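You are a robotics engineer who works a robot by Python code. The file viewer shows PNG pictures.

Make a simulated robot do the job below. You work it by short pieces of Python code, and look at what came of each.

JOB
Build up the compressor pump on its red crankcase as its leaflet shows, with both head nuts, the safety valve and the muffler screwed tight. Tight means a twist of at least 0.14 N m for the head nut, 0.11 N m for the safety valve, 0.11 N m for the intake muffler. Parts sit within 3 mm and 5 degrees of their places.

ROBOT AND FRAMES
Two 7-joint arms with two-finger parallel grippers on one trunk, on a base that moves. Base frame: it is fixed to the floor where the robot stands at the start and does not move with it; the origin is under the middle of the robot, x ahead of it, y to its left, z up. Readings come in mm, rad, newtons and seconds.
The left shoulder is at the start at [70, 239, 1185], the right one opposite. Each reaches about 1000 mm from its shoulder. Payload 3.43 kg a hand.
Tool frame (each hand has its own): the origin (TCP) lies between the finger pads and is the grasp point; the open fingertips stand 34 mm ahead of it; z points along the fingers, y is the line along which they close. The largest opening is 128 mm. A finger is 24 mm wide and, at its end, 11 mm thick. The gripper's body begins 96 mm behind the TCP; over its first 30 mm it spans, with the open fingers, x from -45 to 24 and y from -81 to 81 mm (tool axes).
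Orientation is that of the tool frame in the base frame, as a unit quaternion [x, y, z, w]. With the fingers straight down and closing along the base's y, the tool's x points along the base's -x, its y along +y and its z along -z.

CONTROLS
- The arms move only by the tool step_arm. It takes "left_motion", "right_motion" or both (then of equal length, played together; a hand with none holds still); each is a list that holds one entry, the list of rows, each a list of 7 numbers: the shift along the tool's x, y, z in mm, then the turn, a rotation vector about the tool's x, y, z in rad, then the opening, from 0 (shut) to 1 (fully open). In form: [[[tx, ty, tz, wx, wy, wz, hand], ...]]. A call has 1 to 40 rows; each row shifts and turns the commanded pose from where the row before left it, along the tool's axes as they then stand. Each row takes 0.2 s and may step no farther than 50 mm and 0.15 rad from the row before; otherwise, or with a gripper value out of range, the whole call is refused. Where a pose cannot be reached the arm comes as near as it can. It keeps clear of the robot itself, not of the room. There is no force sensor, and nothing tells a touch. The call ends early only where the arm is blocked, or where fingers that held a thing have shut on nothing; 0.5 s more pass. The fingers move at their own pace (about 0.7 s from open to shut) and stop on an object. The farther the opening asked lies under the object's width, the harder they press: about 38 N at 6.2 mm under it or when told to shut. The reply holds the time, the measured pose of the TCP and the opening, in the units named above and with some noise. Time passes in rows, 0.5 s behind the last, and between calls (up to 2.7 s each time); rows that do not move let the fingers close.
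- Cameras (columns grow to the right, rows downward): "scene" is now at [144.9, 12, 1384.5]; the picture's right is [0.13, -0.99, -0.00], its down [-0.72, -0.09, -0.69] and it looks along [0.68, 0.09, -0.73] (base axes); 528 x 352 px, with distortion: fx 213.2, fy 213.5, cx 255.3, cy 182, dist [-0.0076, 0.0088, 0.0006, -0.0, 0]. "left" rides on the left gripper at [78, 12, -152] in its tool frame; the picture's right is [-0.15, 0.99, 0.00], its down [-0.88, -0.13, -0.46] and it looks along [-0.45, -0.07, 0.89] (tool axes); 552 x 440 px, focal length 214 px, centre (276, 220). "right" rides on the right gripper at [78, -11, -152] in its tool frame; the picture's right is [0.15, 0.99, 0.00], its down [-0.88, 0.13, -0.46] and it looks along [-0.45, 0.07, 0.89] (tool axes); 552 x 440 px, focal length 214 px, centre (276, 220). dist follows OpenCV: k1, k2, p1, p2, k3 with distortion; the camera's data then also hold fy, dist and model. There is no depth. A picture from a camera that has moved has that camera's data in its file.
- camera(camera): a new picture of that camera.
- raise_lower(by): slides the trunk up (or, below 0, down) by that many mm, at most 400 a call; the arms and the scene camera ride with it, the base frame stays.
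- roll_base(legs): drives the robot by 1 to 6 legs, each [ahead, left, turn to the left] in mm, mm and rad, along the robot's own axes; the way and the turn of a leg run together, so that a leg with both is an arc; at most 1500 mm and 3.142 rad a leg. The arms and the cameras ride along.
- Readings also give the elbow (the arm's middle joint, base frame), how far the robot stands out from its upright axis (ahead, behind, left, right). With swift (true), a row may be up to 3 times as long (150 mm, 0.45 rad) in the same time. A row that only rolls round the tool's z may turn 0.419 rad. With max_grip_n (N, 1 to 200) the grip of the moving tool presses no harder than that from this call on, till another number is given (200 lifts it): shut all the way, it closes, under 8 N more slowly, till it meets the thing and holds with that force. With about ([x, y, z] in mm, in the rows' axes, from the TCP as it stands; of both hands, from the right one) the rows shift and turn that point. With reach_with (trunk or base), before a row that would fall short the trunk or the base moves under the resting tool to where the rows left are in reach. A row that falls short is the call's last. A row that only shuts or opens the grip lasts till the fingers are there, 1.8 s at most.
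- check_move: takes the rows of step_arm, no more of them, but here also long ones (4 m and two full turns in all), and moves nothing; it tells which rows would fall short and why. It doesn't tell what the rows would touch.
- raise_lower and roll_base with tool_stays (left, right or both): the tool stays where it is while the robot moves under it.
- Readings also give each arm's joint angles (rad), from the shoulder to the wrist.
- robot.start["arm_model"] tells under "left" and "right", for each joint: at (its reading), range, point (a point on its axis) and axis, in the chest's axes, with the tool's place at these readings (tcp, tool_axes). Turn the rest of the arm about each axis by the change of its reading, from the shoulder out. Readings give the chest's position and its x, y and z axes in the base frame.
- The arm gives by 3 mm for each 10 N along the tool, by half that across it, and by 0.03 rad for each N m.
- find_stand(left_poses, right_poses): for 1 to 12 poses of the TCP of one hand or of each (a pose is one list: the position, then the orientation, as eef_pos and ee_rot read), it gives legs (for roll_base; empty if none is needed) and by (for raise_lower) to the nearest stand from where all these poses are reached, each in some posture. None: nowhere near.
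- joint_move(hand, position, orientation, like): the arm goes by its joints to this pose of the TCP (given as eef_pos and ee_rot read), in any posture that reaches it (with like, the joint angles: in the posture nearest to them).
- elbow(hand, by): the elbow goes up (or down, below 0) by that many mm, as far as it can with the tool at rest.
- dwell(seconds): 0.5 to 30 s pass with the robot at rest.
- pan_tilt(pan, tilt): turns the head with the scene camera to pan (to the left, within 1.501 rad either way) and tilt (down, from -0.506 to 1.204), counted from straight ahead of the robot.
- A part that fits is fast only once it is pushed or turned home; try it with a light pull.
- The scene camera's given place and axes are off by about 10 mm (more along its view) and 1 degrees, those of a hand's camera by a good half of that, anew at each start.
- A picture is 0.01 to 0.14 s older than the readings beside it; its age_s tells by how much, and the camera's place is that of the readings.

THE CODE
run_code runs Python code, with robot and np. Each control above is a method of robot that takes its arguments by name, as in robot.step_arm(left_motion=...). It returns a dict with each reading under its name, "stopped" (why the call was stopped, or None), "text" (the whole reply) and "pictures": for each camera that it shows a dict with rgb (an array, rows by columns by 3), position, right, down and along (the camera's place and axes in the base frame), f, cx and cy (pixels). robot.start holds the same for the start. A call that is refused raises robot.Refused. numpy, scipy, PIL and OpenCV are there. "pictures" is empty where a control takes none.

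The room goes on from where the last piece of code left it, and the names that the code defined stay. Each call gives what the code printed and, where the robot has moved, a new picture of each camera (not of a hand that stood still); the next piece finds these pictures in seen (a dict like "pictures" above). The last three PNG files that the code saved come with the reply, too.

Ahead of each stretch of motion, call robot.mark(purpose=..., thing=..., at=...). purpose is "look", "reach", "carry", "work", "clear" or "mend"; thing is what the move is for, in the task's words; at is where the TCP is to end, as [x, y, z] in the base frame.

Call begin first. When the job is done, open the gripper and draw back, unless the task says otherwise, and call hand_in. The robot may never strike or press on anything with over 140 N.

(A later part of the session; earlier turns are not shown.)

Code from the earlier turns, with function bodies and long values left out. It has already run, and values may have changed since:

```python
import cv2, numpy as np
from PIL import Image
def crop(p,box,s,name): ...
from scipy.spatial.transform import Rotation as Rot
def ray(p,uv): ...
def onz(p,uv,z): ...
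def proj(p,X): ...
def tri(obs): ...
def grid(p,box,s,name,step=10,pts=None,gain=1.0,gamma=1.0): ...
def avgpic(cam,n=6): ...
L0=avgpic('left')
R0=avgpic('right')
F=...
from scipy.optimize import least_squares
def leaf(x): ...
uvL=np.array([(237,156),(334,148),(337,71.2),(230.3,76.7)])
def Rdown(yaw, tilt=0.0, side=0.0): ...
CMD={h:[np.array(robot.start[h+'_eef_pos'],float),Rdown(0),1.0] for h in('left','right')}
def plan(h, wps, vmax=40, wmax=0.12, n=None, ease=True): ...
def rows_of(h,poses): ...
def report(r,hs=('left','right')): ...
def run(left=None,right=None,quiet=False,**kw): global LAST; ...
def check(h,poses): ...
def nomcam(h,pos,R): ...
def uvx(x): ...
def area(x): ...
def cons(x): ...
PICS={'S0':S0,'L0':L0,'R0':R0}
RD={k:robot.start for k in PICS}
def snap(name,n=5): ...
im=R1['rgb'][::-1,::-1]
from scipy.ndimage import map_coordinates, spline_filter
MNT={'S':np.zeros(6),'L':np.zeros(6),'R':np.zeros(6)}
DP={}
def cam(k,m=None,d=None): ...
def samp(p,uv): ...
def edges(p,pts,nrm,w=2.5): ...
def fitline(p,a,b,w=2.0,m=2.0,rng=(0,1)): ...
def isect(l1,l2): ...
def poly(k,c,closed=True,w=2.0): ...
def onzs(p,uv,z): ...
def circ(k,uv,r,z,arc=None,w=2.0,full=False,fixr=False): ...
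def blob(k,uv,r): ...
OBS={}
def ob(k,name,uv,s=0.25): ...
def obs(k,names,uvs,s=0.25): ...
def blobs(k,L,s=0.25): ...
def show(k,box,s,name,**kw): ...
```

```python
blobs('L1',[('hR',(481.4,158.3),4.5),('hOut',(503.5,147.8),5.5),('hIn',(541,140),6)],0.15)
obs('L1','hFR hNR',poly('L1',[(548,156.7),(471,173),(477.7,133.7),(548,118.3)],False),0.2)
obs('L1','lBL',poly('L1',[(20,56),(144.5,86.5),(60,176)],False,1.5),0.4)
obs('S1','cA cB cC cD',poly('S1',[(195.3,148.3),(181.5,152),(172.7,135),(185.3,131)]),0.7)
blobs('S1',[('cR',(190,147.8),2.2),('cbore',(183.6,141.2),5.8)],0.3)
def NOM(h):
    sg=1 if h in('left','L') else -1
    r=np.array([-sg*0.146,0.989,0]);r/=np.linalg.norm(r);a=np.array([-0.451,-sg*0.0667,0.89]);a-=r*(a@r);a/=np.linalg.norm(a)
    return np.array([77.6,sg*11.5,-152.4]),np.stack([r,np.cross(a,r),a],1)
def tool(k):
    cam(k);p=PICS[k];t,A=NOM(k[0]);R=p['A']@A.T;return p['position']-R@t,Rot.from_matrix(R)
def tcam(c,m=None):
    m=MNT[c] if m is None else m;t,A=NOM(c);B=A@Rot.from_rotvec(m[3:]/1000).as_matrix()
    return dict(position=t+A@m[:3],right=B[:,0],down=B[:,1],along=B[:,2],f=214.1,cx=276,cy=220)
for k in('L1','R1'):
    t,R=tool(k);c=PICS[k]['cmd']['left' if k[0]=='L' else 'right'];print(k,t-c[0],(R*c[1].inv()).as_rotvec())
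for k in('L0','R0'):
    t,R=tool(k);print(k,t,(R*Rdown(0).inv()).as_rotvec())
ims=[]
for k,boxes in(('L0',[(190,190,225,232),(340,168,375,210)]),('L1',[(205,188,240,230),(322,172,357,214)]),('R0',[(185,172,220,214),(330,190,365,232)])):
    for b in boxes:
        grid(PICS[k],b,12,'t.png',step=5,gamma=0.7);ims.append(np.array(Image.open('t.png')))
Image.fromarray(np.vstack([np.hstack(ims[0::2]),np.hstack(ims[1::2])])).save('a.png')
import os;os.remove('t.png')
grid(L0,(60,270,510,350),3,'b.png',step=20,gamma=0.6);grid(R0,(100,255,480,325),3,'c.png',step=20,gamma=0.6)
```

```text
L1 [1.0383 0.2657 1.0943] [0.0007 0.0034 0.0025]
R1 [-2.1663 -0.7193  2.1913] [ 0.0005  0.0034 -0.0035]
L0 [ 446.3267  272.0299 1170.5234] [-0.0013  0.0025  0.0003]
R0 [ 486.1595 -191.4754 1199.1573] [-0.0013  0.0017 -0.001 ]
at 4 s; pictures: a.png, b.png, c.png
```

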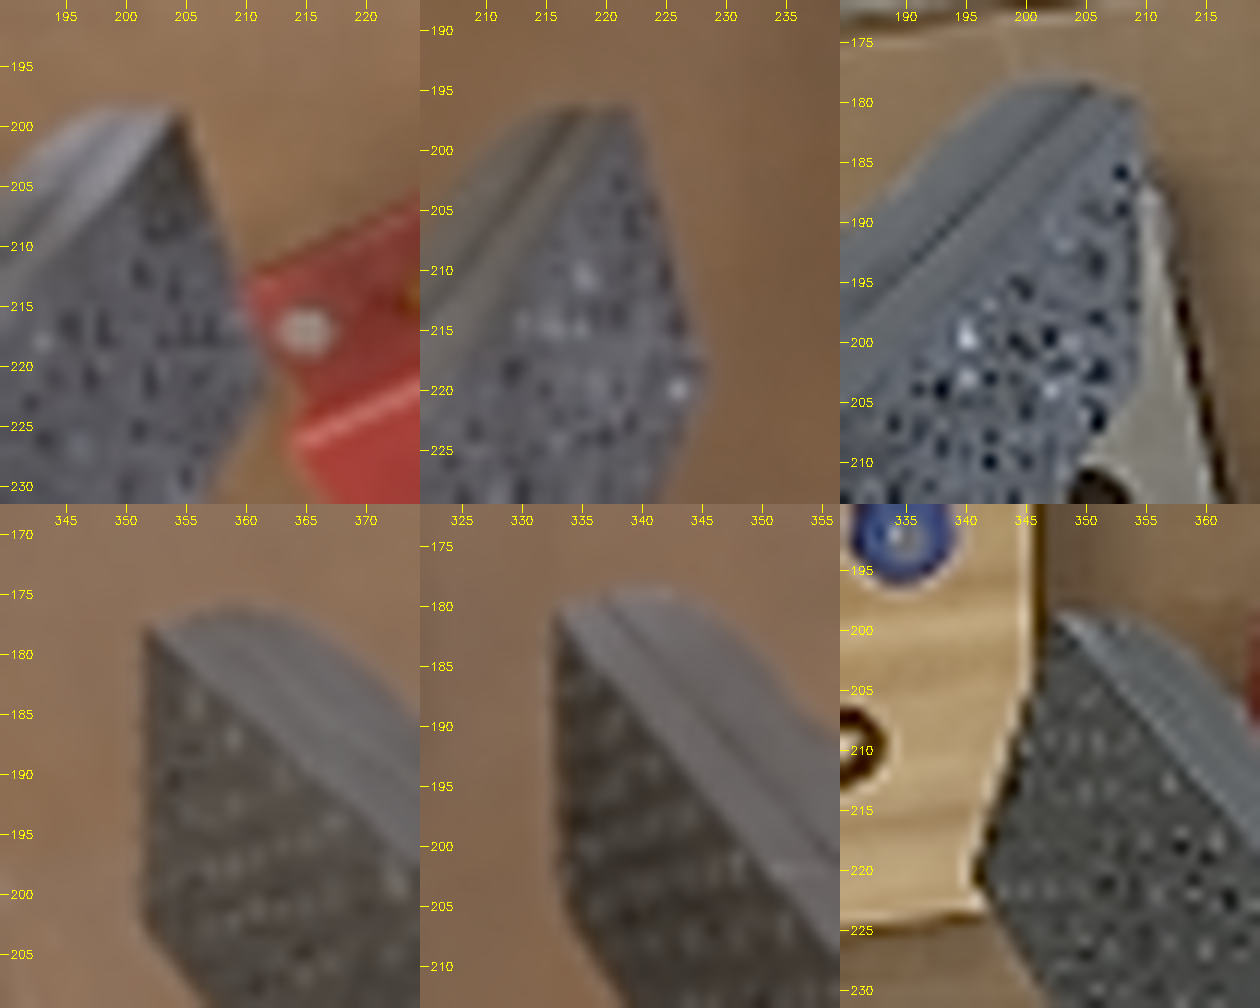

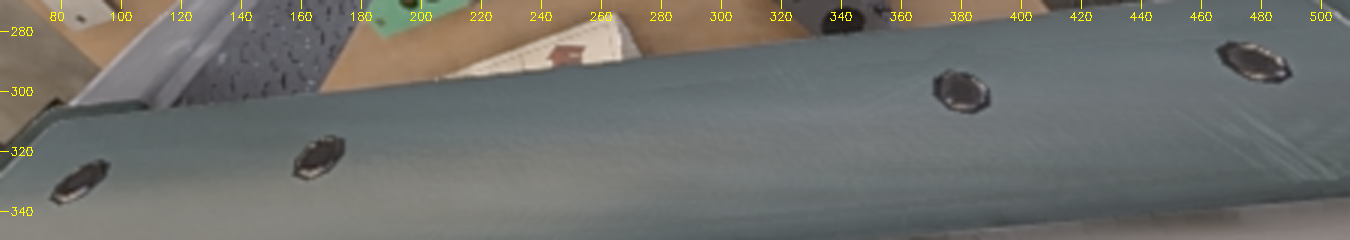

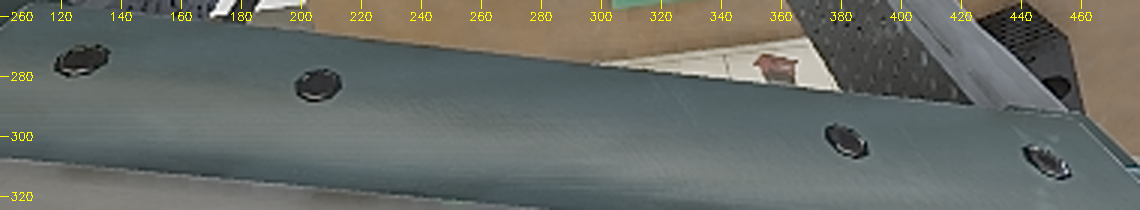

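```python
TOBS=[]  # (cam, sx, sy, opening, uv)
for c,op,uv in(('L',128,[(204.7,198.5),(211.7,222),(351.7,177.5),(351.5,202.7)]),('L',96.1,[(222,196.2),(228.5,219.3),(332.8,180),(333.3,205)]),('R',128,[(209.5,180),(209.7,203.5),(347.3,198.8),(340.6,221)])):
    for (sx,sy),u in zip([(1,-1),(-1,-1),(1,1),(-1,1)],uv): TOBS.append((c,sx,sy,op,np.array(u)))
def screw(k,uv):
    p=PICS[k];u,v=int(uv[0]),int(uv[1]);a=p['rgb'][v-9:v+10,u-14:u+15].astype(np.float32);a=cv2.resize(a,None,fx=4,fy=4,interpolation=cv2.INTER_CUBIC)
    m=(a[...,1]<0.68*np.median(a[...,1])).astype(np.uint8);h=cv2.convexHull(cv2.findNonZero(m));M=cv2.moments(h)
    return np.array([(M['m10']/M['m00']+.5)/4-.5+u-14,(M['m01']/M['m00']+.5)/4-.5+v-9])
SCR={'L':[screw('L0',u) for u in[(86,330),(166,322),(380,300),(478,290)]],'R':[screw('R0',u) for u in[(127,274),(205,283),(382,301),(449,308)]]};print(SCR)
PTS={};GP=np.array([12,0,34,24,30,55,-102.]);GP0=GP.copy();GPS=np.array([.5,.3,.5,3,10,10,10])
LEVEL=['cA cB cC cD cR cL cbore','hL hR hIn hOut hFL hFR hNL hNR','gbig gsmall gL gR gkFL gkFR gkNL gkNR','vL vR vbig vsmall','trFL trFR trNL trNR','lBL lBR','lTL lTR','boltNL boltNR boltFL boltFR']
VERT=[('studLb','studLt'),('studRb','studRt')]
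EXTRA=[]
from scipy.sparse import lil_matrix
def BA(sp=0.15,sr=0.4,thr=2.5,pr=''):
    global GP
    ks=sorted({k for k,n in OBS});cnt={}
    for k,n in OBS: cnt.setdefault(n,[]).append(k)
    ns=[]
    for n,v in cnt.items():
        if n in PTS: ns.append(n)
        elif max(np.linalg.norm(PICS[a]['position']-PICS[v[0]]['position']) for a in v)>25:
            PTS[n]=tri([(cam(k),OBS[(k,n)][0]) for k in v])[0];ns.append(n)
    for g in LEVEL:
        g=g.split();z=[PTS[n][2] for n in g if n in ns]
        for n in g:
            if z and n in cnt and n not in ns: PTS[n]=onz(cam(cnt[n][0]),OBS[(cnt[n][0],n)][0],np.median(z));ns.append(n)
    ix={n:i for i,n in enumerate(ns)}
    per={k:[n for kk,n in OBS if kk==k and n in ix] for k in ks};ks=[k for k in ks if per[k]]
    dat={k:([ix[n] for n in per[k]],np.array([OBS[(k,n)][0] for n in per[k]]),np.array([OBS[(k,n)][1] for n in per[k]])[:,None]) for k in ks}
    lev=[[ix[n] for n in g.split() if n in ix] for g in LEVEL];lev=[g for g in lev if len(g)>1]
    x0=np.r_[MNT['S'],MNT['L'],MNT['R'],GP,np.concatenate([DP.get(k,np.zeros(6)) for k in ks]),np.concatenate([PTS[n] for n in ns])]
    def un(x): return dict(S=x[:6],L=x[6:12],R=x[12:18]),x[18:25],x[25:25+6*len(ks)].reshape(-1,6),x[25+6*len(ks):].reshape(-1,3)
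    rob=lambda e:np.sign(e)*2*np.sqrt(np.log1p(e*e/4))
    def res(x):
        M,g,D,X=un(x);o=[]
        for k,d in zip(ks,D):
            i,uv,s=dat[k];o.append(rob(((proj(cam(k,M[k[0]],d),X[i])-uv)/s).ravel()))
        T={c:tcam(c,M[c]) for c in 'LR'}
        for c,sx,sy,op,u in TOBS: o.append((proj(T[c],[sx*g[0],sy*(op/2+g[1]),g[2]])-u)/0.35)
        for c in 'LR': o.append(((proj(T[c],[[g[3],y,g[6]] for y in(-g[5],-g[4],g[4],g[5])])-SCR[c])/0.4).ravel())
        o+=[(g-GP0)/GPS,M['S']/[10,10,20,17,17,17],M['L']/[6,6,12,10,10,10],M['R']/[6,6,12,10,10,10],(D/np.r_[[sp]*3,[sr]*3]).ravel()]
        for l in lev: o.append((X[l,2]-X[l,2].mean())/0.1)
        for a,b in VERT:
            if a in ix and b in ix: o.append((X[ix[a],:2]-X[ix[b],:2])/0.1)
        for f in EXTRA: o.append(np.ravel(f(M,dict(zip(ks,D)),lambda n:X[ix[n]])))
        return np.concatenate(o)
    s=least_squares(res,x0,method='lm',max_nfev=12*len(x0));M,GP,D,X=un(s.x);MNT.update(M);DP.update(zip(ks,D));PTS.update(zip(ns,X))
    sd=np.sqrt(np.diag(np.linalg.inv(s.jac.T@s.jac)));Ms,gs,_,Xs=un(sd)
    print('chi2',round(2*s.cost),'dof',len(s.fun)-len(s.x))
    for c in 'SLR': print(c,M[c].round(2),Ms[c].round(2))
    print('GP',GP.round(2))
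    bad=[]
    for k in ks:
        i,uv,sg=dat[k];e=np.atleast_2d(proj(cam(k),X[i])-uv)
        bad+=[(k,n,ee.round(1).tolist()) for n,ee,ss in zip(per[k],e,sg) if np.abs(ee).max()>thr*ss[0]]
    print('off:',bad)
    for n in (ns if pr=='all' else pr.split()):
        if n in ix: print(n,PTS[n].round(1),Xs[ix[n]].round(2))
BA(pr='all')
```

```text
{'L': [array([ 86.4537, 329.9599]), array([165.9599, 322.0806]), array([379.9811, 300.3309]), array([477.5278, 290.5517])], 'R': [array([126.8987, 274.6577]), array([205.6039, 283.0177]), array([381.7872, 301.7448]), array([448.5098, 308.7411])]}
chi2 91 dof 233
S [  3.03   4.55   6.5   -2.13 -10.68 -17.9 ] [1.36 2.12 0.94 2.39 1.43 0.92]
L [-1.52  2.95 10.27  4.27 -2.67 -0.57] [0.15 0.39 0.67 1.61 0.82 0.77]
R [-3.85  4.04 -1.85  5.67  8.29  1.74] [0.18 0.41 0.71 1.68 0.7  0.84]
GP [  11.7     0.52   33.73   23.16   29.29   53.36 -104.17]
off: [('L1', 'cR', [-0.9, 0.0]), ('R0', 'cR', [2.5, -2.7]), ('S1', 'cB', [2.6, -0.3]), ('S1', 'cR', [-0.2, -1.1])]
lBL [808.  180.7 804.5] [0.74 0.49 0.77]
lBR [ 930.4 -222.7  804.5] [1.02 0.45 0.78]
lTR [1072.2 -179.5 1066.1] [1.77 0.43 0.7 ]
lTL [ 950.5  222.7 1066.1] [0.79 0.99 0.69]
trFR [ 725.3 -174.6  815.3] [1.6  0.95 1.47]
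trNR [ 601.5 -212.7  815.3] [1.19 0.89 1.47]
trNL [535.9  -2.5 815.3] [1.04 0.79 1.47]
gkFL [758.3  64.8 816.6] [1.43 1.04 0.98]
gkFR [796.5 -57.4 816.5] [1.52 1.03 0.98]
gkNR [743.  -74.6 816.5] [1.4  0.97 0.98]
gkNL [704.4  49.7 816.5] [1.31 1.   0.98]
gbig [747.9   8.3 816.5] [0.96 0.58 0.98]
gsmall [754.8 -16.8 816.6] [0.97 0.57 0.98]
gR [775.4 -53.3 816.6] [1.04 0.59 0.98]
gL [742.8  49.6 816.5] [1.07 0.74 0.98]
vL [ 732.7 -358.8  810.5] [1.13 0.83 1.24]
vbig [ 690.7 -359.   810.5] [1.07 0.83 1.24]
vsmall [ 665.6 -364.8  810.5] [1.18 1.06 1.24]
vR [ 627.9 -382.4  810.5] [1.14 1.09 1.24]
hL [574.9 735.3 826.7] [0.77 0.83 0.89]
hIn [587.8 708.2 826.7] [0.61 0.62 0.89]
hOut [621.4 671.2 826.7] [0.57 0.57 0.89]
hR [647.3 655.8 826.7] [0.53 0.55 0.89]
wash2 [626.7 -21.3 818.8] [1.35 0.72 2.05]
nut2 [626.  -63.  819.2] [1.36 0.65 2.09]
ring [524.4 350.7 809.3] [1.3  1.5  2.36]
studLb [598.3 229.6 876.7] [1.02 0.76 1.79]
studLt [598.3 229.7 988. ] [1.02 0.76 1.51]
piston [605.5 175.2 910.8] [1.35 1.01 1.83]
boltNL [545.7 242.8 813.2] [1.25 1.14 1.69]
boltNR [594.5  85.  813.2] [1.38 1.04 1.69]
boltFL [617.2 266.2 813.2] [1.74 1.3  1.7 ]
studRb [631.8 126.9 876.2] [2.73 1.23 3.58]
hFR [669.6 660.4 826.7] [0.55 0.59 0.89]
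hNR [627.4 622.1 826.7] [0.57 0.54 0.89]
cA [768.6 334.  858.9] [0.42 0.38 1.19]
cB [734.2 378.4 858.9] [0.43 0.33 1.19]
cC [838.1 458.5 858.9] [0.52 0.49 1.19]
cD [871.9 413.8 858.9] [0.6  0.42 1.19]
cbore [803.5 396.4 858.9] [0.45 0.36 1.18]
cR [766.5 355.4 858.9] [0.59 0.56 1.18]
cL [851.6 422.3 858.9] [0.59 0.47 1.19]
hFL [582.2 757.6 826.7] [0.86 0.9  0.89]
hNL [539.1 718.7 826.7] [0.81 0.85 0.89]
trFL [660.1  36.5 815.3] [2.14 1.35 1.47]
boltFR [665.9 106.9 813.2] [2.89 1.89 1.7 ]
at 4 s; pictures: none, as the robot has not moved
```

```python
def meas(h):
    p=robot.camera(camera=h)['pictures'][h];U,_,Vt=np.linalg.svd(np.stack([p['right'],p['down'],p['along']],1));t,A=NOM(h);R=U@Vt@A.T
    return p['position']-R@t,Rot.from_matrix(R)
BIAS={h:(np.zeros(3),Rot.identity()) for h in CMD}
def dev(h,pr=True):
    t,R=meas(h);d=t-CMD[h][0];dR=R*CMD[h][1].inv()
    if pr: print(h,'true',t.round(2),'ypr',(R*Rdown(0).inv()).as_euler('ZYX').round(4),'dev',d.round(2),dR.as_rotvec().round(4),'dev-bias',(d-BIAS[h][0]).round(2))
    return d,dR
def setbias(h): BIAS[h]=dev(h)
def W(h,pos,R,g): return (np.array(pos,float)-BIAS[h][0],BIAS[h][1].inv()*R,g)
def grip(poses,g,n=1): return poses+[(poses[-1][0],poses[-1][1],g)]*n
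setbias('left')
tc=[803.3,396.2,858]
pL=plan('left',[W('left',tc,Rdown(0.658),0.62)],n=9)
pr=plan('right',[([678,-362,950],Rdown(0.22),0.7)],n=9)
check('left',pL);check('right',pr)
robot.mark(purpose='reach',thing='cylinder',at=tc)
r=run(left=grip(pL,0),right=pr)
dev('left');setbias('right');snap('L2');snap('R2');snap('S2')
grid(L2,(200,100,360,300),5,'a.png',gamma=0.5);grid(R2,(220,100,340,230),8,'b.png',gamma=0.8)
```

```text
left true [ 806.04  393.27 1011.09] ypr [0.6625 0.0023 0.0026] dev [1.04 0.27 1.09] [0.0007 0.0034 0.0025] dev-bias [1.04 0.27 1.09]
left 9 every row is in reach
right 9 every row is in reach
left pos [800.5 396.6 857.7] err [-1.8  0.7  0.8] roterr [ 0.001  0.002 -0.004] open 55.9 q [1.464, 0.496, -1.618, 0.649, -1.552, 1.429, -2.337]
right pos [ 676.9 -363.4  950.8] err [-1.1 -1.4  0.8] roterr [ 0.004 -0.002 -0.002] open 90.1 q [1.604, 0.841, -1.611, 1.478, 1.593, -1.552, 0.417]
t 7.8 stopped None chest [6.1, -0.4, 1183.7]
left true [800.92 394.58 858.99] ypr [ 0.651  -0.0038  0.0004] dev [-1.34 -1.36  2.08] [ 0.0034  0.0007 -0.0046] dev-bias [-2.38 -1.62  0.99]
right true [ 676.49 -362.08  951.39] ypr [ 0.2181 -0.0017  0.0044] dev [-1.51 -0.08  1.39] [ 0.0046 -0.0007 -0.0019] dev-bias [-1.51 -0.08  1.39]
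at 8 s; pictures: scene, right, left, a.png, b.png
```

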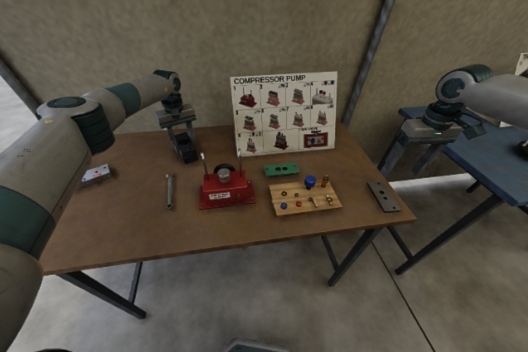

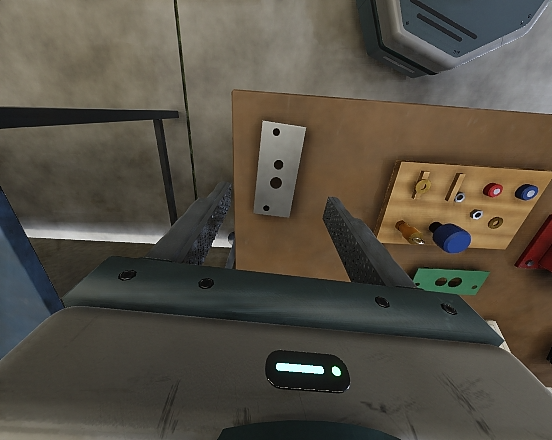

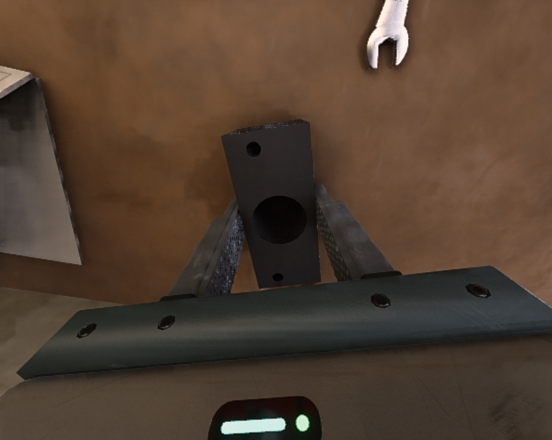

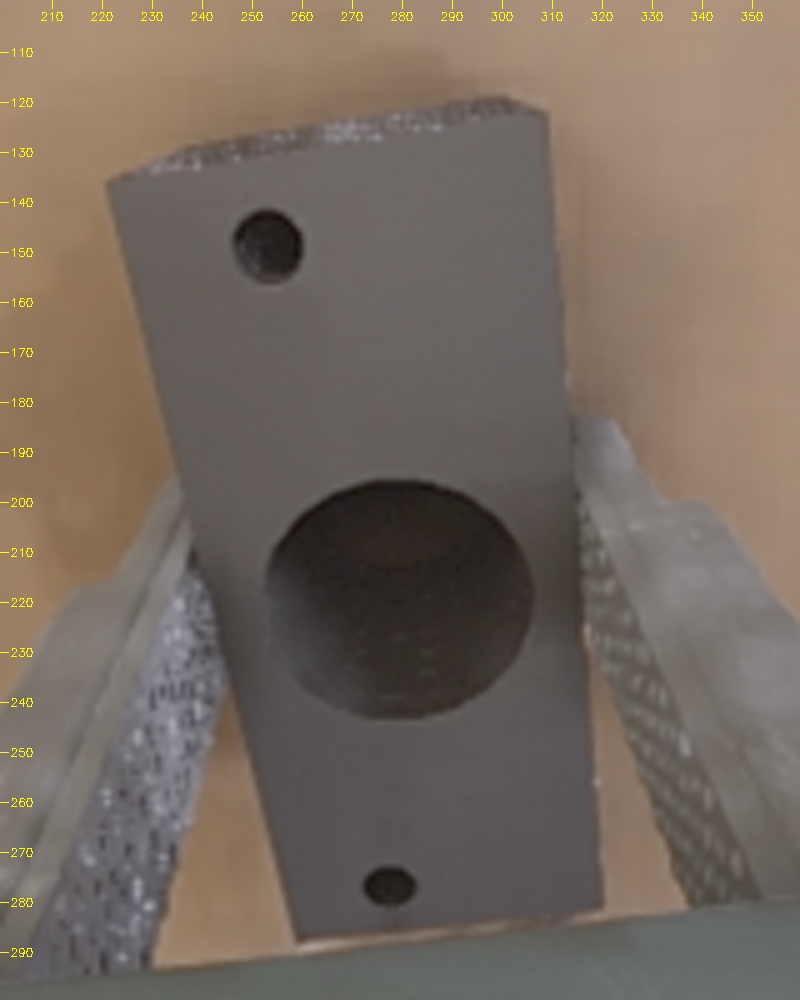

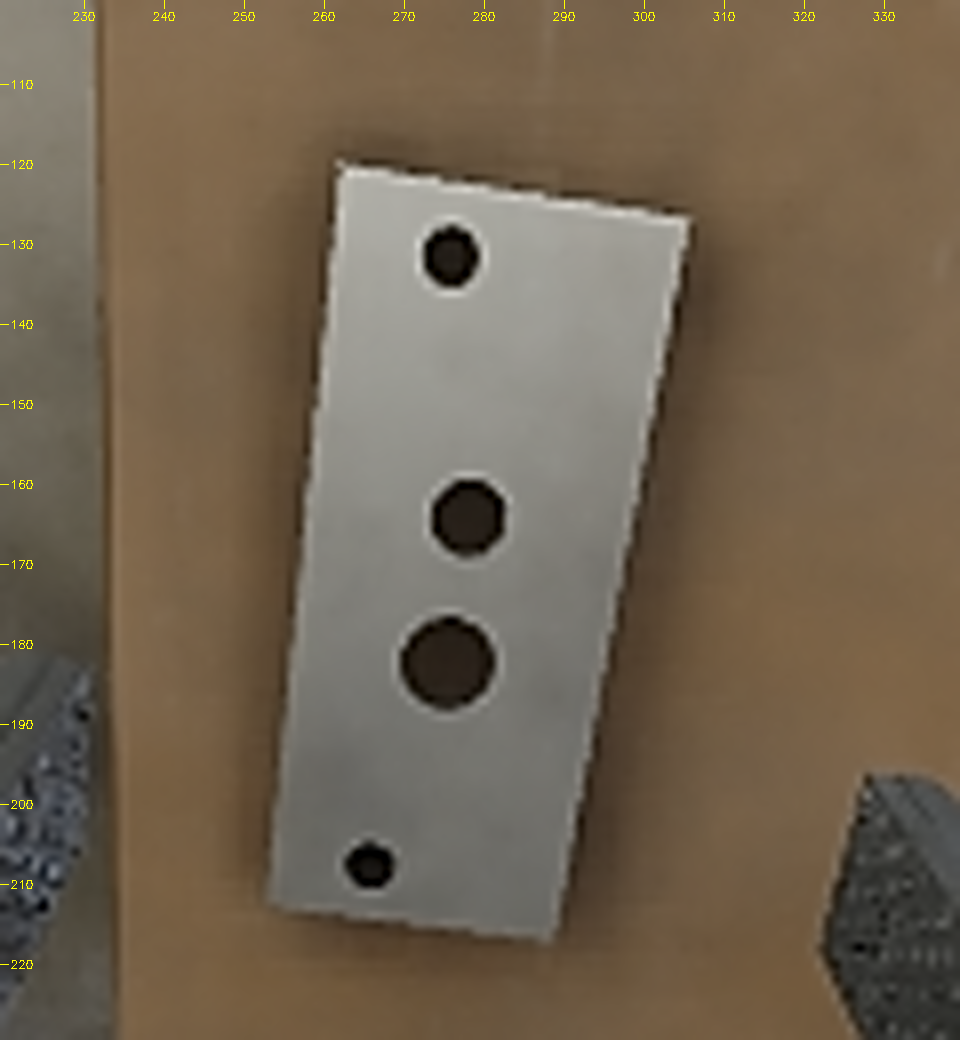

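```python
def autoblob(k,names,s=0.2):
    p=cam(k)
    for n,rmm in names.items():
        uv=proj(p,PTS[n]);d=np.linalg.svd(np.array([proj(p,PTS[n]+[1,0,0])-uv,proj(p,PTS[n]+[0,1,0])-uv]))[1][0]
        u=circ(k,uv,rmm,PTS[n][2]) if rmm*d>3.2 else blob(k,uv,rmm*d+1.5)
        ob(k,n,u,s);print(k,n,(u-uv).round(2),end='; ')
    print()
def autopoly(k,names,s=0.2):
    uv=proj(cam(k),[PTS[n] for n in names.split()]);u=poly(k,uv);obs(k,names,u,s);print(k,names,(u-uv).round(2).tolist())
obs('L2','c2A c2B c2C c2D',poly('L2',[(220.5,136.2),(309.5,122.3),(320.5,280.7),(259,288.2)]),0.3)
for n,uv,r in(('c2R',(253.3,148.8),4.7),('c2L',(277.5,276.8),4.7),('c2bore',(279.6,220.5),20)):
    o=circ('L2',uv,r,859,full=True);ob('L2',n,o[0],0.15);print(n,o)
LEVEL[0]+=' c2A c2B c2C c2D c2R c2L c2bore'
dist=lambda P,a,b:np.linalg.norm(P(a)-P(b))
EXTRA.append(lambda M,D,P:[(dist(P,'c2'+a,'c2'+b)-dist(P,'c'+a,'c'+b))/0.1 for a,b in(('A','B'),('C','D'),('A','D'),('B','C'),('L','R'),('L','bore'))])
obs('R2','vA vB vC vD',poly('R2',[(261.6,119.6),(306,126.6),(288.6,217),(253,212.7)]),0.15)
LEVEL[3]+=' vA vB vC vD'
autoblob('R2',dict(vL=4.7,vR=4.7,vbig=8,vsmall=6.3,gbig=11,gsmall=9.5,gL=4.7,gR=4.7,wash2=10))
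BA(pr='cA cB cC cD cR cL cbore c2A c2B c2C c2D c2R c2L c2bore vA vB vC vD vL vR vbig vsmall')
show('R2',(365,150,552,305),7,'a.png',gamma=0.7)
grid(L2,(0,50,100,280),5,'b.png',gamma=0.7,pts=proj(cam('L2'),PTS['lBL']))
```

```text
c2R (array([253.1816, 148.9988]), array([765.6468, 356.0957, 859.    ]), np.float64(4.6683002183630515), np.float64(0.041370602164007675))
c2L (array([277.4631, 276.8263]), array([852.0868, 422.0656, 859.    ]), np.float64(4.674791074247857), np.float64(0.06135708032434639))
c2bore (array([279.0135, 220.7992]), array([803.2205, 396.2823, 859.    ]), np.float64(20.54092165170059), np.float64(0.10266123549918937))
R2 vL [0.62 0.08]; R2 vR [ 0.54 -0.01]; R2 vbig [0.53 0.18]; R2 vsmall [0.52 0.06]; R2 gbig [1.13 0.02]; R2 gsmall [1.05 0.26]; R2 gL [0.87 0.71]; R2 gR [1.33 1.34]; R2 wash2 [0.17 0.44]; 
chi2 108 dof 257
S [  2.87   4.03   6.91  -2.43 -10.5  -17.95] [1.29 2.   0.77 2.27 1.34 0.82]
L [-1.52  2.86 10.44  3.87 -2.84 -0.41] [0.14 0.31 0.63 1.2  0.73 0.69]
R [-3.82  3.96 -1.63  5.49  8.33  1.61] [0.18 0.31 0.66 1.23 0.7  0.72]
GP [  11.69    0.47   33.75   23.28   29.21   53.21 -104.11]
off: [('L1', 'cR', [-1.2, -0.0]), ('R0', 'cR', [2.3, -2.7]), ('R2', 'gR', [-0.2, -0.9]), ('S1', 'cB', [2.6, -0.3]), ('S1', 'cR', [-0.1, -1.1])]
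cA [768.7 334.1 859. ] [0.36 0.33 0.84]
cB [734.4 378.4 859. ] [0.37 0.3  0.84]
cC [838.1 458.4 859. ] [0.45 0.42 0.84]
cD [871.9 413.7 859. ] [0.5  0.36 0.84]
cR [766.7 355.1 859. ] [0.54 0.54 0.84]
cL [851.9 422.4 859. ] [0.5  0.42 0.84]
cbore [803.4 396.3 859. ] [0.39 0.33 0.84]
c2A [768.6 334.5 859. ] [0.36 0.29 0.84]
c2B [734.2 378.8 859. ] [0.32 0.29 0.84]
c2C [838.4 458.3 859. ] [0.46 0.43 0.84]
c2D [872.2 413.6 859. ] [0.53 0.37 0.84]
c2R [765.7 356.1 859. ] [0.32 0.25 0.84]
c2L [852. 422. 859.] [0.51 0.35 0.84]
c2bore [803.3 396.3 859. ] [0.39 0.29 0.84]
vA [ 621.2 -402.8  811.2] [0.41 0.34 0.95]
vB [ 608.7 -348.5  811.2] [0.41 0.34 0.95]
vC [ 734.5 -319.6  811.2] [0.5  0.39 0.95]
vD [ 747.1 -373.7  811.2] [0.53 0.37 0.95]
vL [ 732.1 -358.   811.2] [0.52 0.38 0.95]
vR [ 627.6 -381.9  811.2] [0.43 0.37 0.95]
vbig [ 690.4 -358.4  811.2] [0.47 0.37 0.95]
vsmall [ 665.2 -364.2  811.2] [0.45 0.37 0.95]
at 8 s; pictures: a.png, b.png
```

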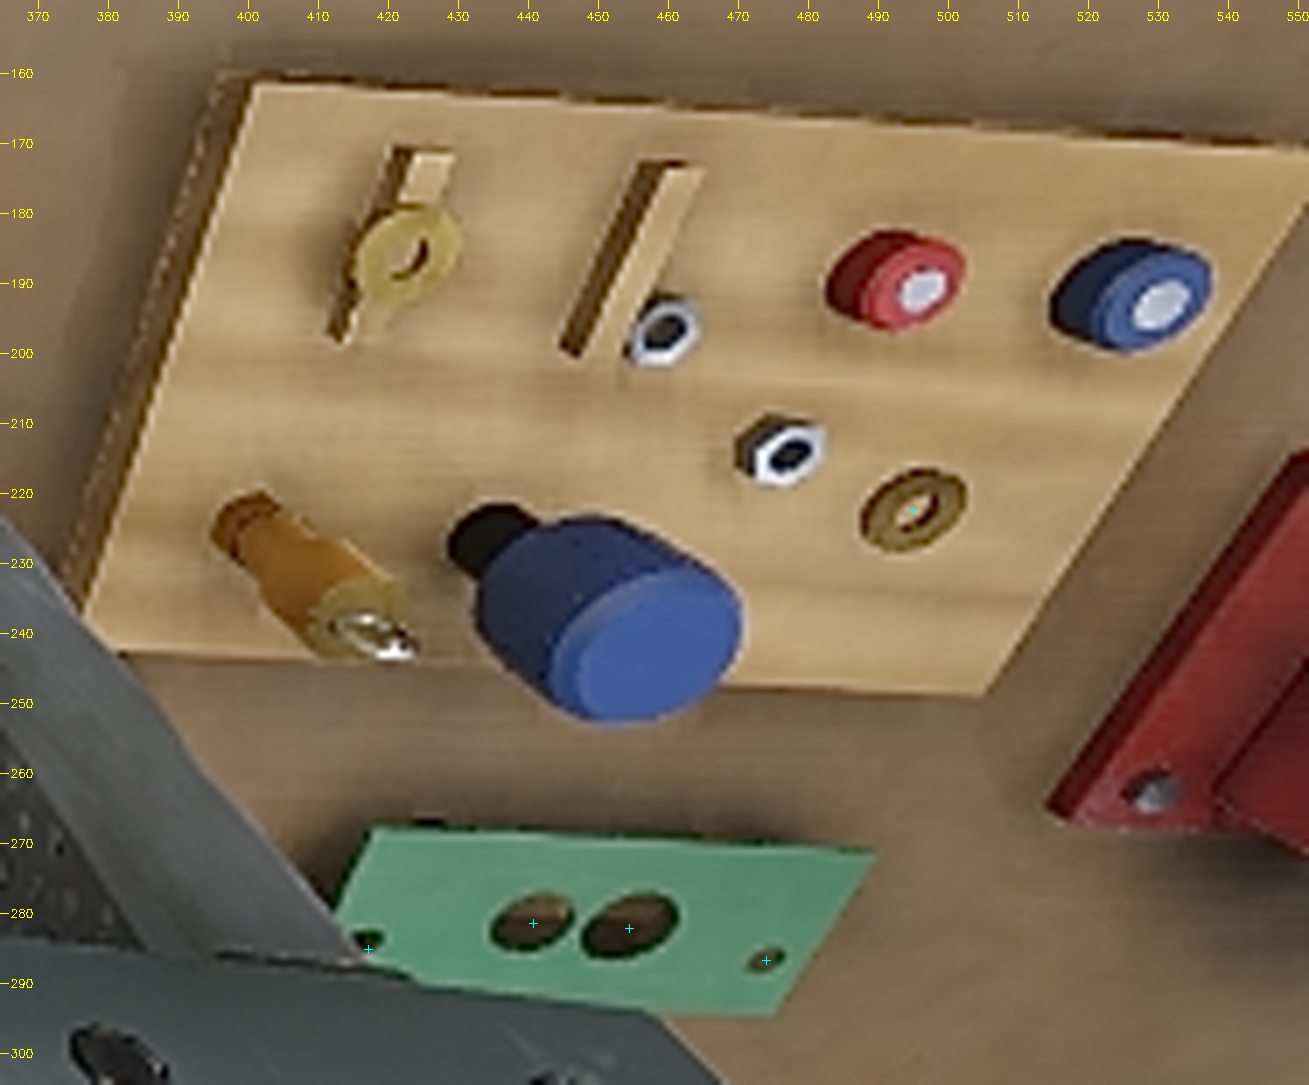

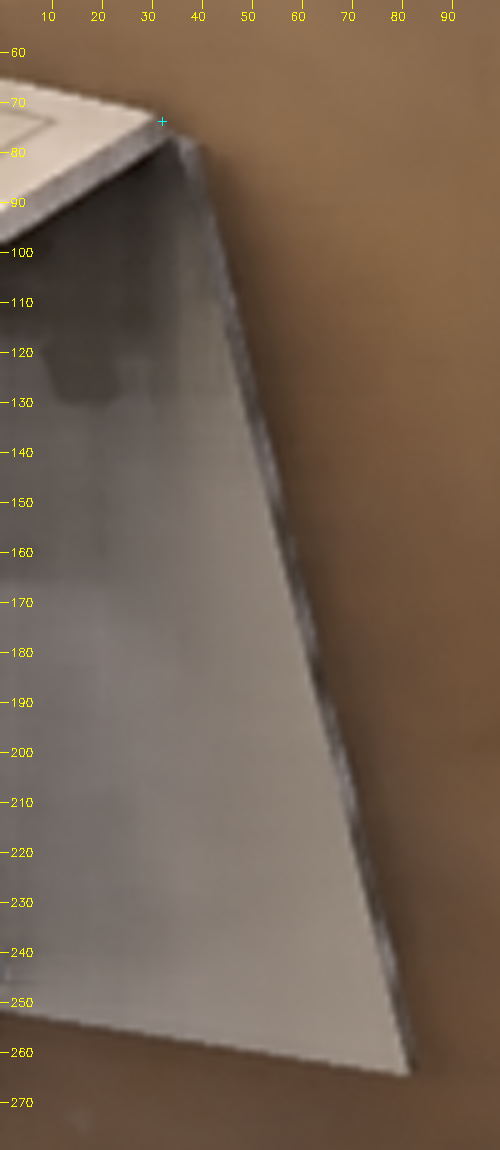

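```python
for key in[('L1','cR'),('R0','cR'),('R2','gR'),('S1','cB'),('S1','cR'),('L0','cR')]: OBS.pop(key)
EXTRA[:]=[lambda M,D,P:[(dist(P,'c2'+a,'c2'+b)-dist(P,'c'+a,'c'+b))/0.1 for a,b in(('A','B'),('C','D'),('A','D'),('B','C'),('L','bore'))],
 lambda M,D,P:[(dist(P,a,b)-dist(P,'c2L','c2R'))/0.05 for a,b in(('vL','vR'),('gL','gR'),('hL','hR'))]]
obs('R2','tabNR',poly('R2',[(236,200),(232,89.3),(340,98)],False),0.2)
obs('R0','tabNR',poly('R0',[(179,193),(173,177),(260,163.5)],False),0.3)
obs('L0','tabNR',poly('L0',[(90,289),(37,241),(130,190.5)],False),0.4)
for k in('S0','S1','S2'): obs(k,'tabNR',poly(k,[(375,165),(416.5,218.5),(340,229)],False),0.3)
obs('R2','trFL trFR trNR',poly('R2',[(548,183),(505.5,248.8),(374.5,242),(401,161.3),(545,170.3)],False),0.4)
obs('L1','stand',poly('L1',[(148,130),(151.2,208.8),(95,198)],False),0.25)
obs('L2','stand',poly('L2',[(60,165),(81.7,264.6),(5,253)],False),0.4)
BA(pr='tabNR stand trFL c2A c2B c2C c2D c2R c2L c2bore vA vB vC vD vL vR vbig vsmall studLt studRb piston')
P=PTS.get;print(dist(P,'c2L','c2R'),dist(P,'c2A','c2D'),dist(P,'vA','vD'),dist(P,'vA','vB'));print(DP)
```

```text
chi2 78 dof 265
S [  2.8    3.77   6.76  -2.74 -10.42 -17.88] [1.2  1.83 0.71 2.06 1.19 0.81]
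L [-1.51  2.92 10.37  3.99 -2.8  -0.34] [0.14 0.31 0.63 1.21 0.69 0.7 ]
R [-3.8   4.02 -1.72  5.62  8.1   1.77] [0.17 0.31 0.66 1.22 0.67 0.72]
GP [  11.69    0.48   33.69   23.24   29.22   53.24 -104.17]
off: []
tabNR [ 602.3 -450.8  799.2] [0.46 0.45 1.2 ]
stand [989.8 237.6 805.5] [1.8  1.02 2.01]
trFL [659.7  36.8 816.7] [0.73 1.04 0.89]
c2A [768.4 334.7 860.2] [0.35 0.28 0.76]
c2B [734.3 378.7 860.2] [0.32 0.29 0.76]
c2C [837.8 457.8 860.2] [0.43 0.4  0.75]
c2D [871.5 413.4 860.2] [0.47 0.36 0.75]
c2R [765.5 356.2 860.2] [0.32 0.24 0.76]
c2L [851.1 421.5 860.2] [0.39 0.3  0.75]
c2bore [802.8 396.1 860.2] [0.35 0.28 0.76]
vA [ 621.2 -402.9  811.1] [0.41 0.34 0.89]
vB [ 608.7 -348.6  811.1] [0.41 0.34 0.89]
vC [ 734.6 -319.7  811.1] [0.49 0.39 0.89]
vD [ 747.2 -373.8  811.1] [0.51 0.37 0.89]
vL [ 732.4 -358.1  811.1] [0.46 0.38 0.89]
vR [ 627.5 -381.9  811.1] [0.43 0.36 0.89]
vbig [ 690.4 -358.5  811.2] [0.46 0.37 0.89]
vsmall [ 665.3 -364.3  811.1] [0.45 0.37 0.89]
studLt [598.4 229.5 988.2] [0.98 0.75 1.48]
studRb [631.7 126.9 876.7] [2.7  1.22 3.56]
piston [605.5 175.1 911.1] [1.31 1.   1.82]
107.63312047600787 129.66807316050804 129.32918343963277 55.734986653261984
{'L0': array([ 0.011 , -0.008 , -0.0213,  0.098 ,  0.1861,  0.0964]), 'L1': array([-0.0565, -0.0912,  0.0325,  0.204 , -0.1855, -0.0373]), 'R0': array([ 0.0767,  0.0939, -0.0166, -0.4146,  0.29  ,  0.1051]), 'R1': array([-0.0049, -0.015 , -0.0413,  0.1156,  0.0567, -0.0713]), 'S0': array([ 0.0029,  0.002 ,  0.0042, -0.0092,  0.0244, -0.024 ]), 'S1': array([-0.0018, -0.0015, -0.0041,  0.0091, -0.027 ,  0.0126]), 'L2': array([ 0.0387,  0.0661, -0.0104, -0.1027,  0.114 , -0.089 ]), 'R2': array([-0.0528, -0.0443,  0.0254,  0.1295, -0.2403, -0.0482]), 'S2': array([-0.0004,  0.0003,  0.0003, -0.0014, -0.0032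,  0.0016])}
at 8 s; pictures: none, as the robot has not moved
```

```python
BIAS={h:(np.array([0,0,1.2]),Rot.identity()) for h in CMD}
YAW=np.radians(107.3)
tc=[692,233,1070]
pL=plan('left',[W('left',[798,390,915],Rdown(0.72),0),W('left',[760,335,1035],Rdown(1.3),0),W('left',tc,Rdown(YAW),0)])
check('left',pL)
robot.mark(purpose='carry',thing='cylinder',at=tc)
r=run(left=pL);dev('left');snap('L3');snap('S3')
grid(L3,(280,60,460,260),6,'a.png',gamma=0.7)
```

```text
left 13 every row is in reach
left pos [ 691.1  233.2 1069.9] err [-0.9  0.2  1.1] roterr [-0.004 -0.002  0.002] open 55.9 q [1.782, 0.606, -1.59, 1.417, -1.417, 1.689, -0.447]
t 11.6 stopped None chest [5.9, -1.6, 1184.9]
left true [ 691.21  233.81 1070.13] ypr [ 1.8744  0.0037 -0.0012] dev [-0.79  0.81  1.33] [-0.0031 -0.0022  0.0017] dev-bias [-0.79  0.81  0.13]
at 12 s; pictures: scene, left, a.png
```

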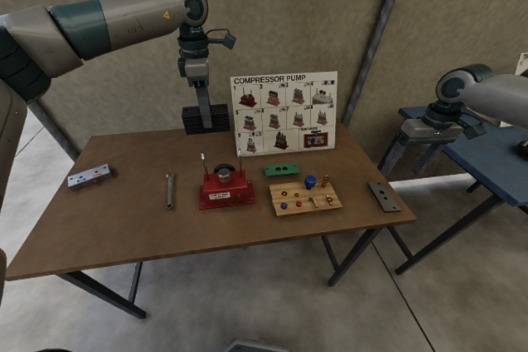

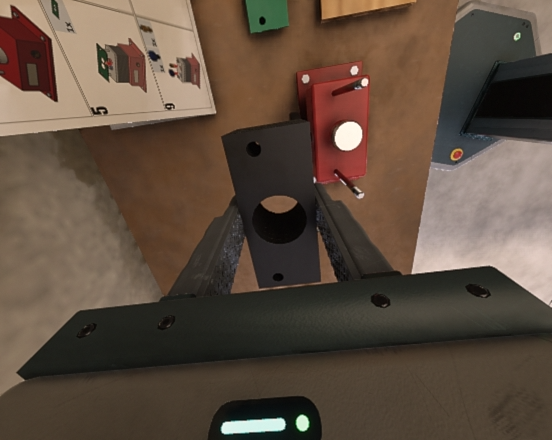

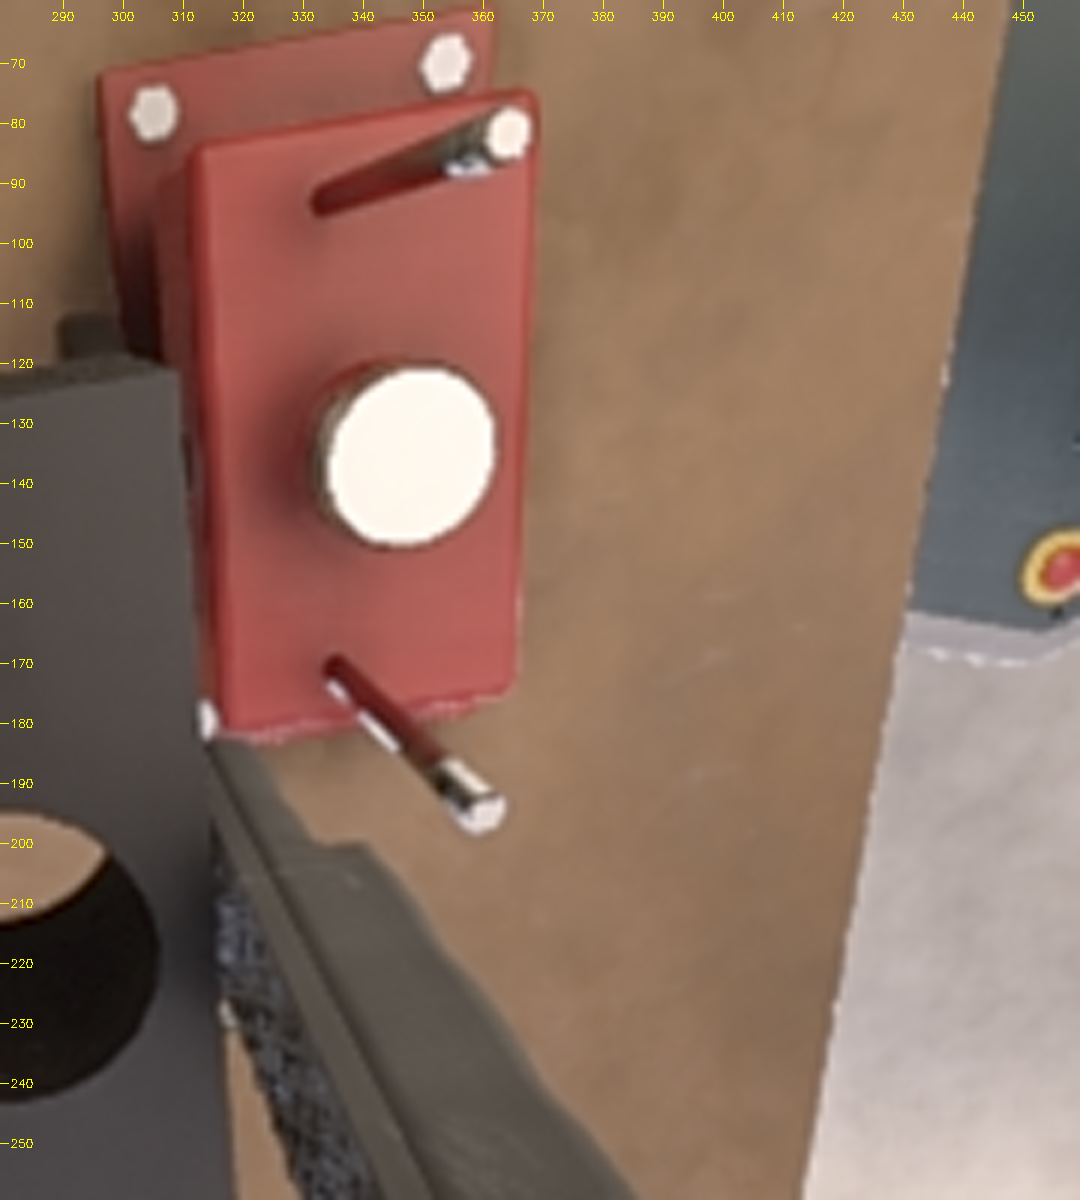

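```python
for n,uv,r,z in(('studRt',(364.2,81.5),4,988),('studLt',(359.7,195),4,988),('piston',(348,135.6),19.5,911)):
    o=circ('L3',uv,r,z,full=True);ob('L3',n,o[0],0.15);print(n,o)
blobs('L3',[('boltFR',(305,78),6),('boltNR',(353.8,70),6)])
ob('L3','studRb',(333.7,92.9),0.5);ob('L3','studLb',(335.8,171),0.5)
for k in('L0','R0'):
    o=circ(k,OBS[(k,'piston')][0],19.5,911,full=True,w=1.2);print(k,o);ob(k,'piston',o[0],0.25)
    blobs(k,[(n,OBS[(k,n)][0],3.6) for n in('boltNL','boltNR','boltFL') if (k,n) in OBS],0.3)
autoblob('L3',dict(gL=4.7))
obs('L3','gkFL gkNL',poly('L3',[(245,3),(249.5,33),(288.5,26),(287,3)],False),0.4)
obs('L3','lBL',poly('L3',[(192,10),(215.7,113.5),(20,133.5)],False),0.25)
LEVEL+=['studLt studRt','studLb studRb']
d2=lambda P,a,b:np.linalg.norm((P(a)-P(b))[:2])
EXTRA.append(lambda M,D,P:[(d2(P,'studLt','studRt')-d2(P,'c2L','c2R'))/0.05,(d2(P,'studLt','piston')-d2(P,'studRt','piston'))/0.05,
   (np.linalg.norm(((P('studLt')+P('studRt'))/2-P('piston'))[:2])-np.linalg.norm(((P('c2L')+P('c2R'))/2-P('c2bore'))[:2]))/0.05])
BA(pr='tabNR studLt studRt studLb studRb piston c2L c2R boltNL boltNR boltFR boltFL')
print(dist(P,'c2L','c2R'))
def intool(k,X): t,R=tool(k);return R.inv().apply(np.array(X)-t)
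for n in('c2R','c2L','c2bore'): print(n,intool('L2',PTS[n]))
t,R=tool('L3')
for n,uv,r in(('c2R',(253.3,148.8),4.7),('c2L',(277.5,276.8),4.7),('c2bore',(279.6,220.5),20.5)):
    o=circ('L3',uv,r,t[2]+1,full=True);print(n,o[0]-OBS[('L2',n)][0],intool('L3',o[1]),o[2])
for dz in(54,56,58,60,62):
    o=circ('L3',proj(cam('L3'),t+R.apply([-2.4,0,dz])),20.4,t[2]-dz,arc=[(40,150)],full=True,fixr=True);print(dz,intool('L3',o[1]),o[3])
show('L3',(225,0,425,210),6,'a.png',gamma=0.8)
```

```text
studRt (array([364.3188,  81.8194]), array([630.2294, 128.0522, 988.    ]), np.float64(3.064418800237376), np.float64(0.06748171813647619))
studLt (array([359.8502, 194.8476]), array([599.033 , 231.2431, 988.    ]), np.float64(4.019219113544642), np.float64(0.2559358525382416))
piston (array([348.0475, 136.1055]), array([606.0768, 177.4213, 911.    ]), np.float64(18.058783375970208), np.float64(0.10246650467858665))
L0 (array([244.9896, 235.5595]), array([605.4799, 176.6107, 911.    ]), np.float64(20.212622623890134), np.float64(0.6011604295299264))
R0 (array([420.7185, 228.8396]), array([606.6688, 175.2355, 911.    ]), np.float64(18.78023021811295), np.float64(0.4780130435659693))
L3 gL [-0.5   2.87]; 
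chi2 112 dof 293
S [  1.56   4.19   5.82  -2.99  -9.98 -17.47] [1.11 1.71 0.61 1.96 1.15 0.77]
L [-1.63  3.48  9.84  6.82 -1.83 -0.39] [0.13 0.26 0.54 0.83 0.6  0.64]
R [-3.81  4.53 -2.17  7.7   8.56  1.71] [0.17 0.27 0.56 0.99 0.65 0.66]
GP [  11.71    0.63   33.69   23.29   29.11   53.03 -104.9 ]
off: []
tabNR [ 601.9 -451.2  798. ] [0.4  0.44 1.09]
studLt [598.7 230.7 988.2] [0.26 0.26 0.69]
studRt [630.  127.4 988.2] [0.26 0.24 0.7 ]
studLb [598.7 230.7 876.5] [0.28 0.27 1.13]
studRb [630.  127.4 876.5] [0.27 0.26 1.14]
piston [605.6 176.4 910.5] [0.24 0.23 0.79]
c2L [851.3 421.8 860.1] [0.32 0.27 0.65]
c2R [765.5 356.2 860.1] [0.29 0.23 0.66]
boltNL [545.2 244.3 812.4] [0.61 0.63 0.92]
boltNR [594.3  85.9 812.4] [0.41 0.39 0.91]
boltFR [666.9 108.6 812.4] [0.46 0.42 0.92]
boltFL [617.9 266.6 812.4] [0.92 0.78 0.92]
108.00104668458005
c2R [51.4432 -9.1061 -1.2906]
c2L [-56.557   -8.9188  -0.911 ]
c2bore [-2.556   0.0656 -1.0765]
c2R [ 0.0066 -0.0195] [51.6402 -9.11   -0.8003] 4.714663579138353
c2L [ 0.1546 -0.0237] [-56.1082  -8.7204  -1.1944] 4.5707748993763895
c2bore [-0.0408 -0.1311] [-2.2054  0.1124 -1.0082] 20.47503764984108
54 [-0.4439  0.372  53.9983] 0.06587869603927743
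56 [-1.39    0.2335 55.9951] 0.0974887963810449
58 [-2.3358  0.0871 57.9918] 0.09169148243874403
60 [-3.2788 -0.061  59.9885] 0.08145250363887158
62 [-4.218  -0.2128 61.9853] 0.11241180262531891
at 12 s; pictures: a.png
```

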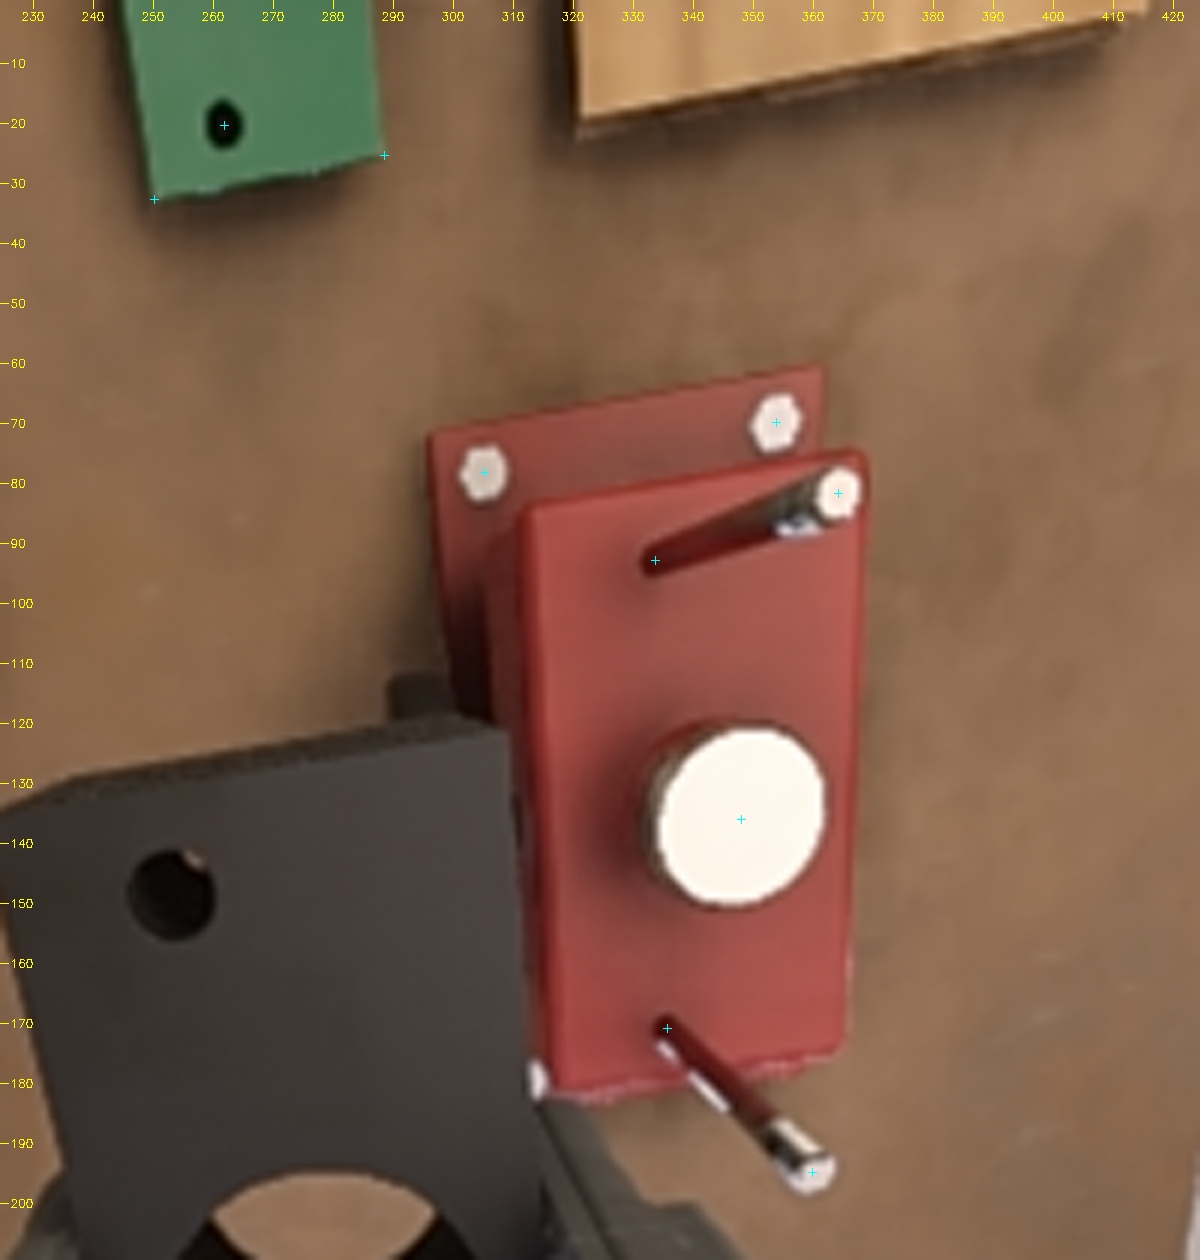

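```python
dev('left')
CC=np.array([605.6,176.4]);YAW=np.radians(107.0)
Rz=lambda a:Rot.from_euler('z',a)
def pump(l,rear,z): return np.array([CC[0]+l*np.cos(YAW)+rear*np.sin(YAW),CC[1]+l*np.sin(YAW)-rear*np.cos(YAW),z])
def hd(a,b): d=np.array(b)-np.array(a);return np.arctan2(d[1],d[0])
def inhand(k,c,yaw): t,R=tool(k);return R.inv().apply(np.array(c)-t),R.inv()*Rz(yaw)
def target(ih,c,yaw): R=Rz(yaw)*ih[1].inv();return np.array(c)-R.apply(ih[0]),R
IH=inhand('L2',PTS['c2bore'],hd(PTS['c2R'],PTS['c2L']));IH[0][0]+=0.15
p,R=target(IH,pump(0,0,988+60+7),YAW);print(p,(R*Rdown(0).inv()).as_euler('ZYX'))
pL=plan('left',[W('left',p+[8,5,10],R,0),W('left',p,R,0)],vmax=25)
robot.mark(purpose='carry',thing='cylinder',at=(p-[0,0,119]).tolist())
r=run(left=pL);dev('left');snap('L4');snap('S4')
grid(L4,(200,60,380,295),5,'a.png',gamma=0.6,pts=proj(cam('L4'),[PTS[n] for n in('studLt','studRt','piston','boltFR','boltNR')]))
grid(S4,(180,110,270,200),10,'b.png',gamma=0.6)
```

```text
left true [ 691.21  233.81 1070.13] ypr [ 1.8744  0.0037 -0.0012] dev [-0.79  0.81  1.33] [-0.0031 -0.0022  0.0017] dev-bias [-0.79  0.81  0.13]
[ 606.3606  174.1208 1053.9144] [ 1.8658 -0.0038  0.0004]
left pos [ 607.1  171.9 1053. ] err [ 0.7 -2.2  0.3] roterr [ 0.002  0.002 -0.001] open 55.9 q [1.772, 0.62, -1.574, 1.747, -1.391, 1.658, -0.141]
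t 13.1 stopped None chest [5.7, -1.9, 1184.9]
left true [ 606.65  171.92 1053.88] ypr [ 1.8653 -0.0066  0.003 ] dev [ 0.29 -2.2   1.16] [ 0.0019  0.0033 -0.0005] dev-bias [ 0.29 -2.2  -0.04]
at 13 s; pictures: scene, left, a.png, b.png
```

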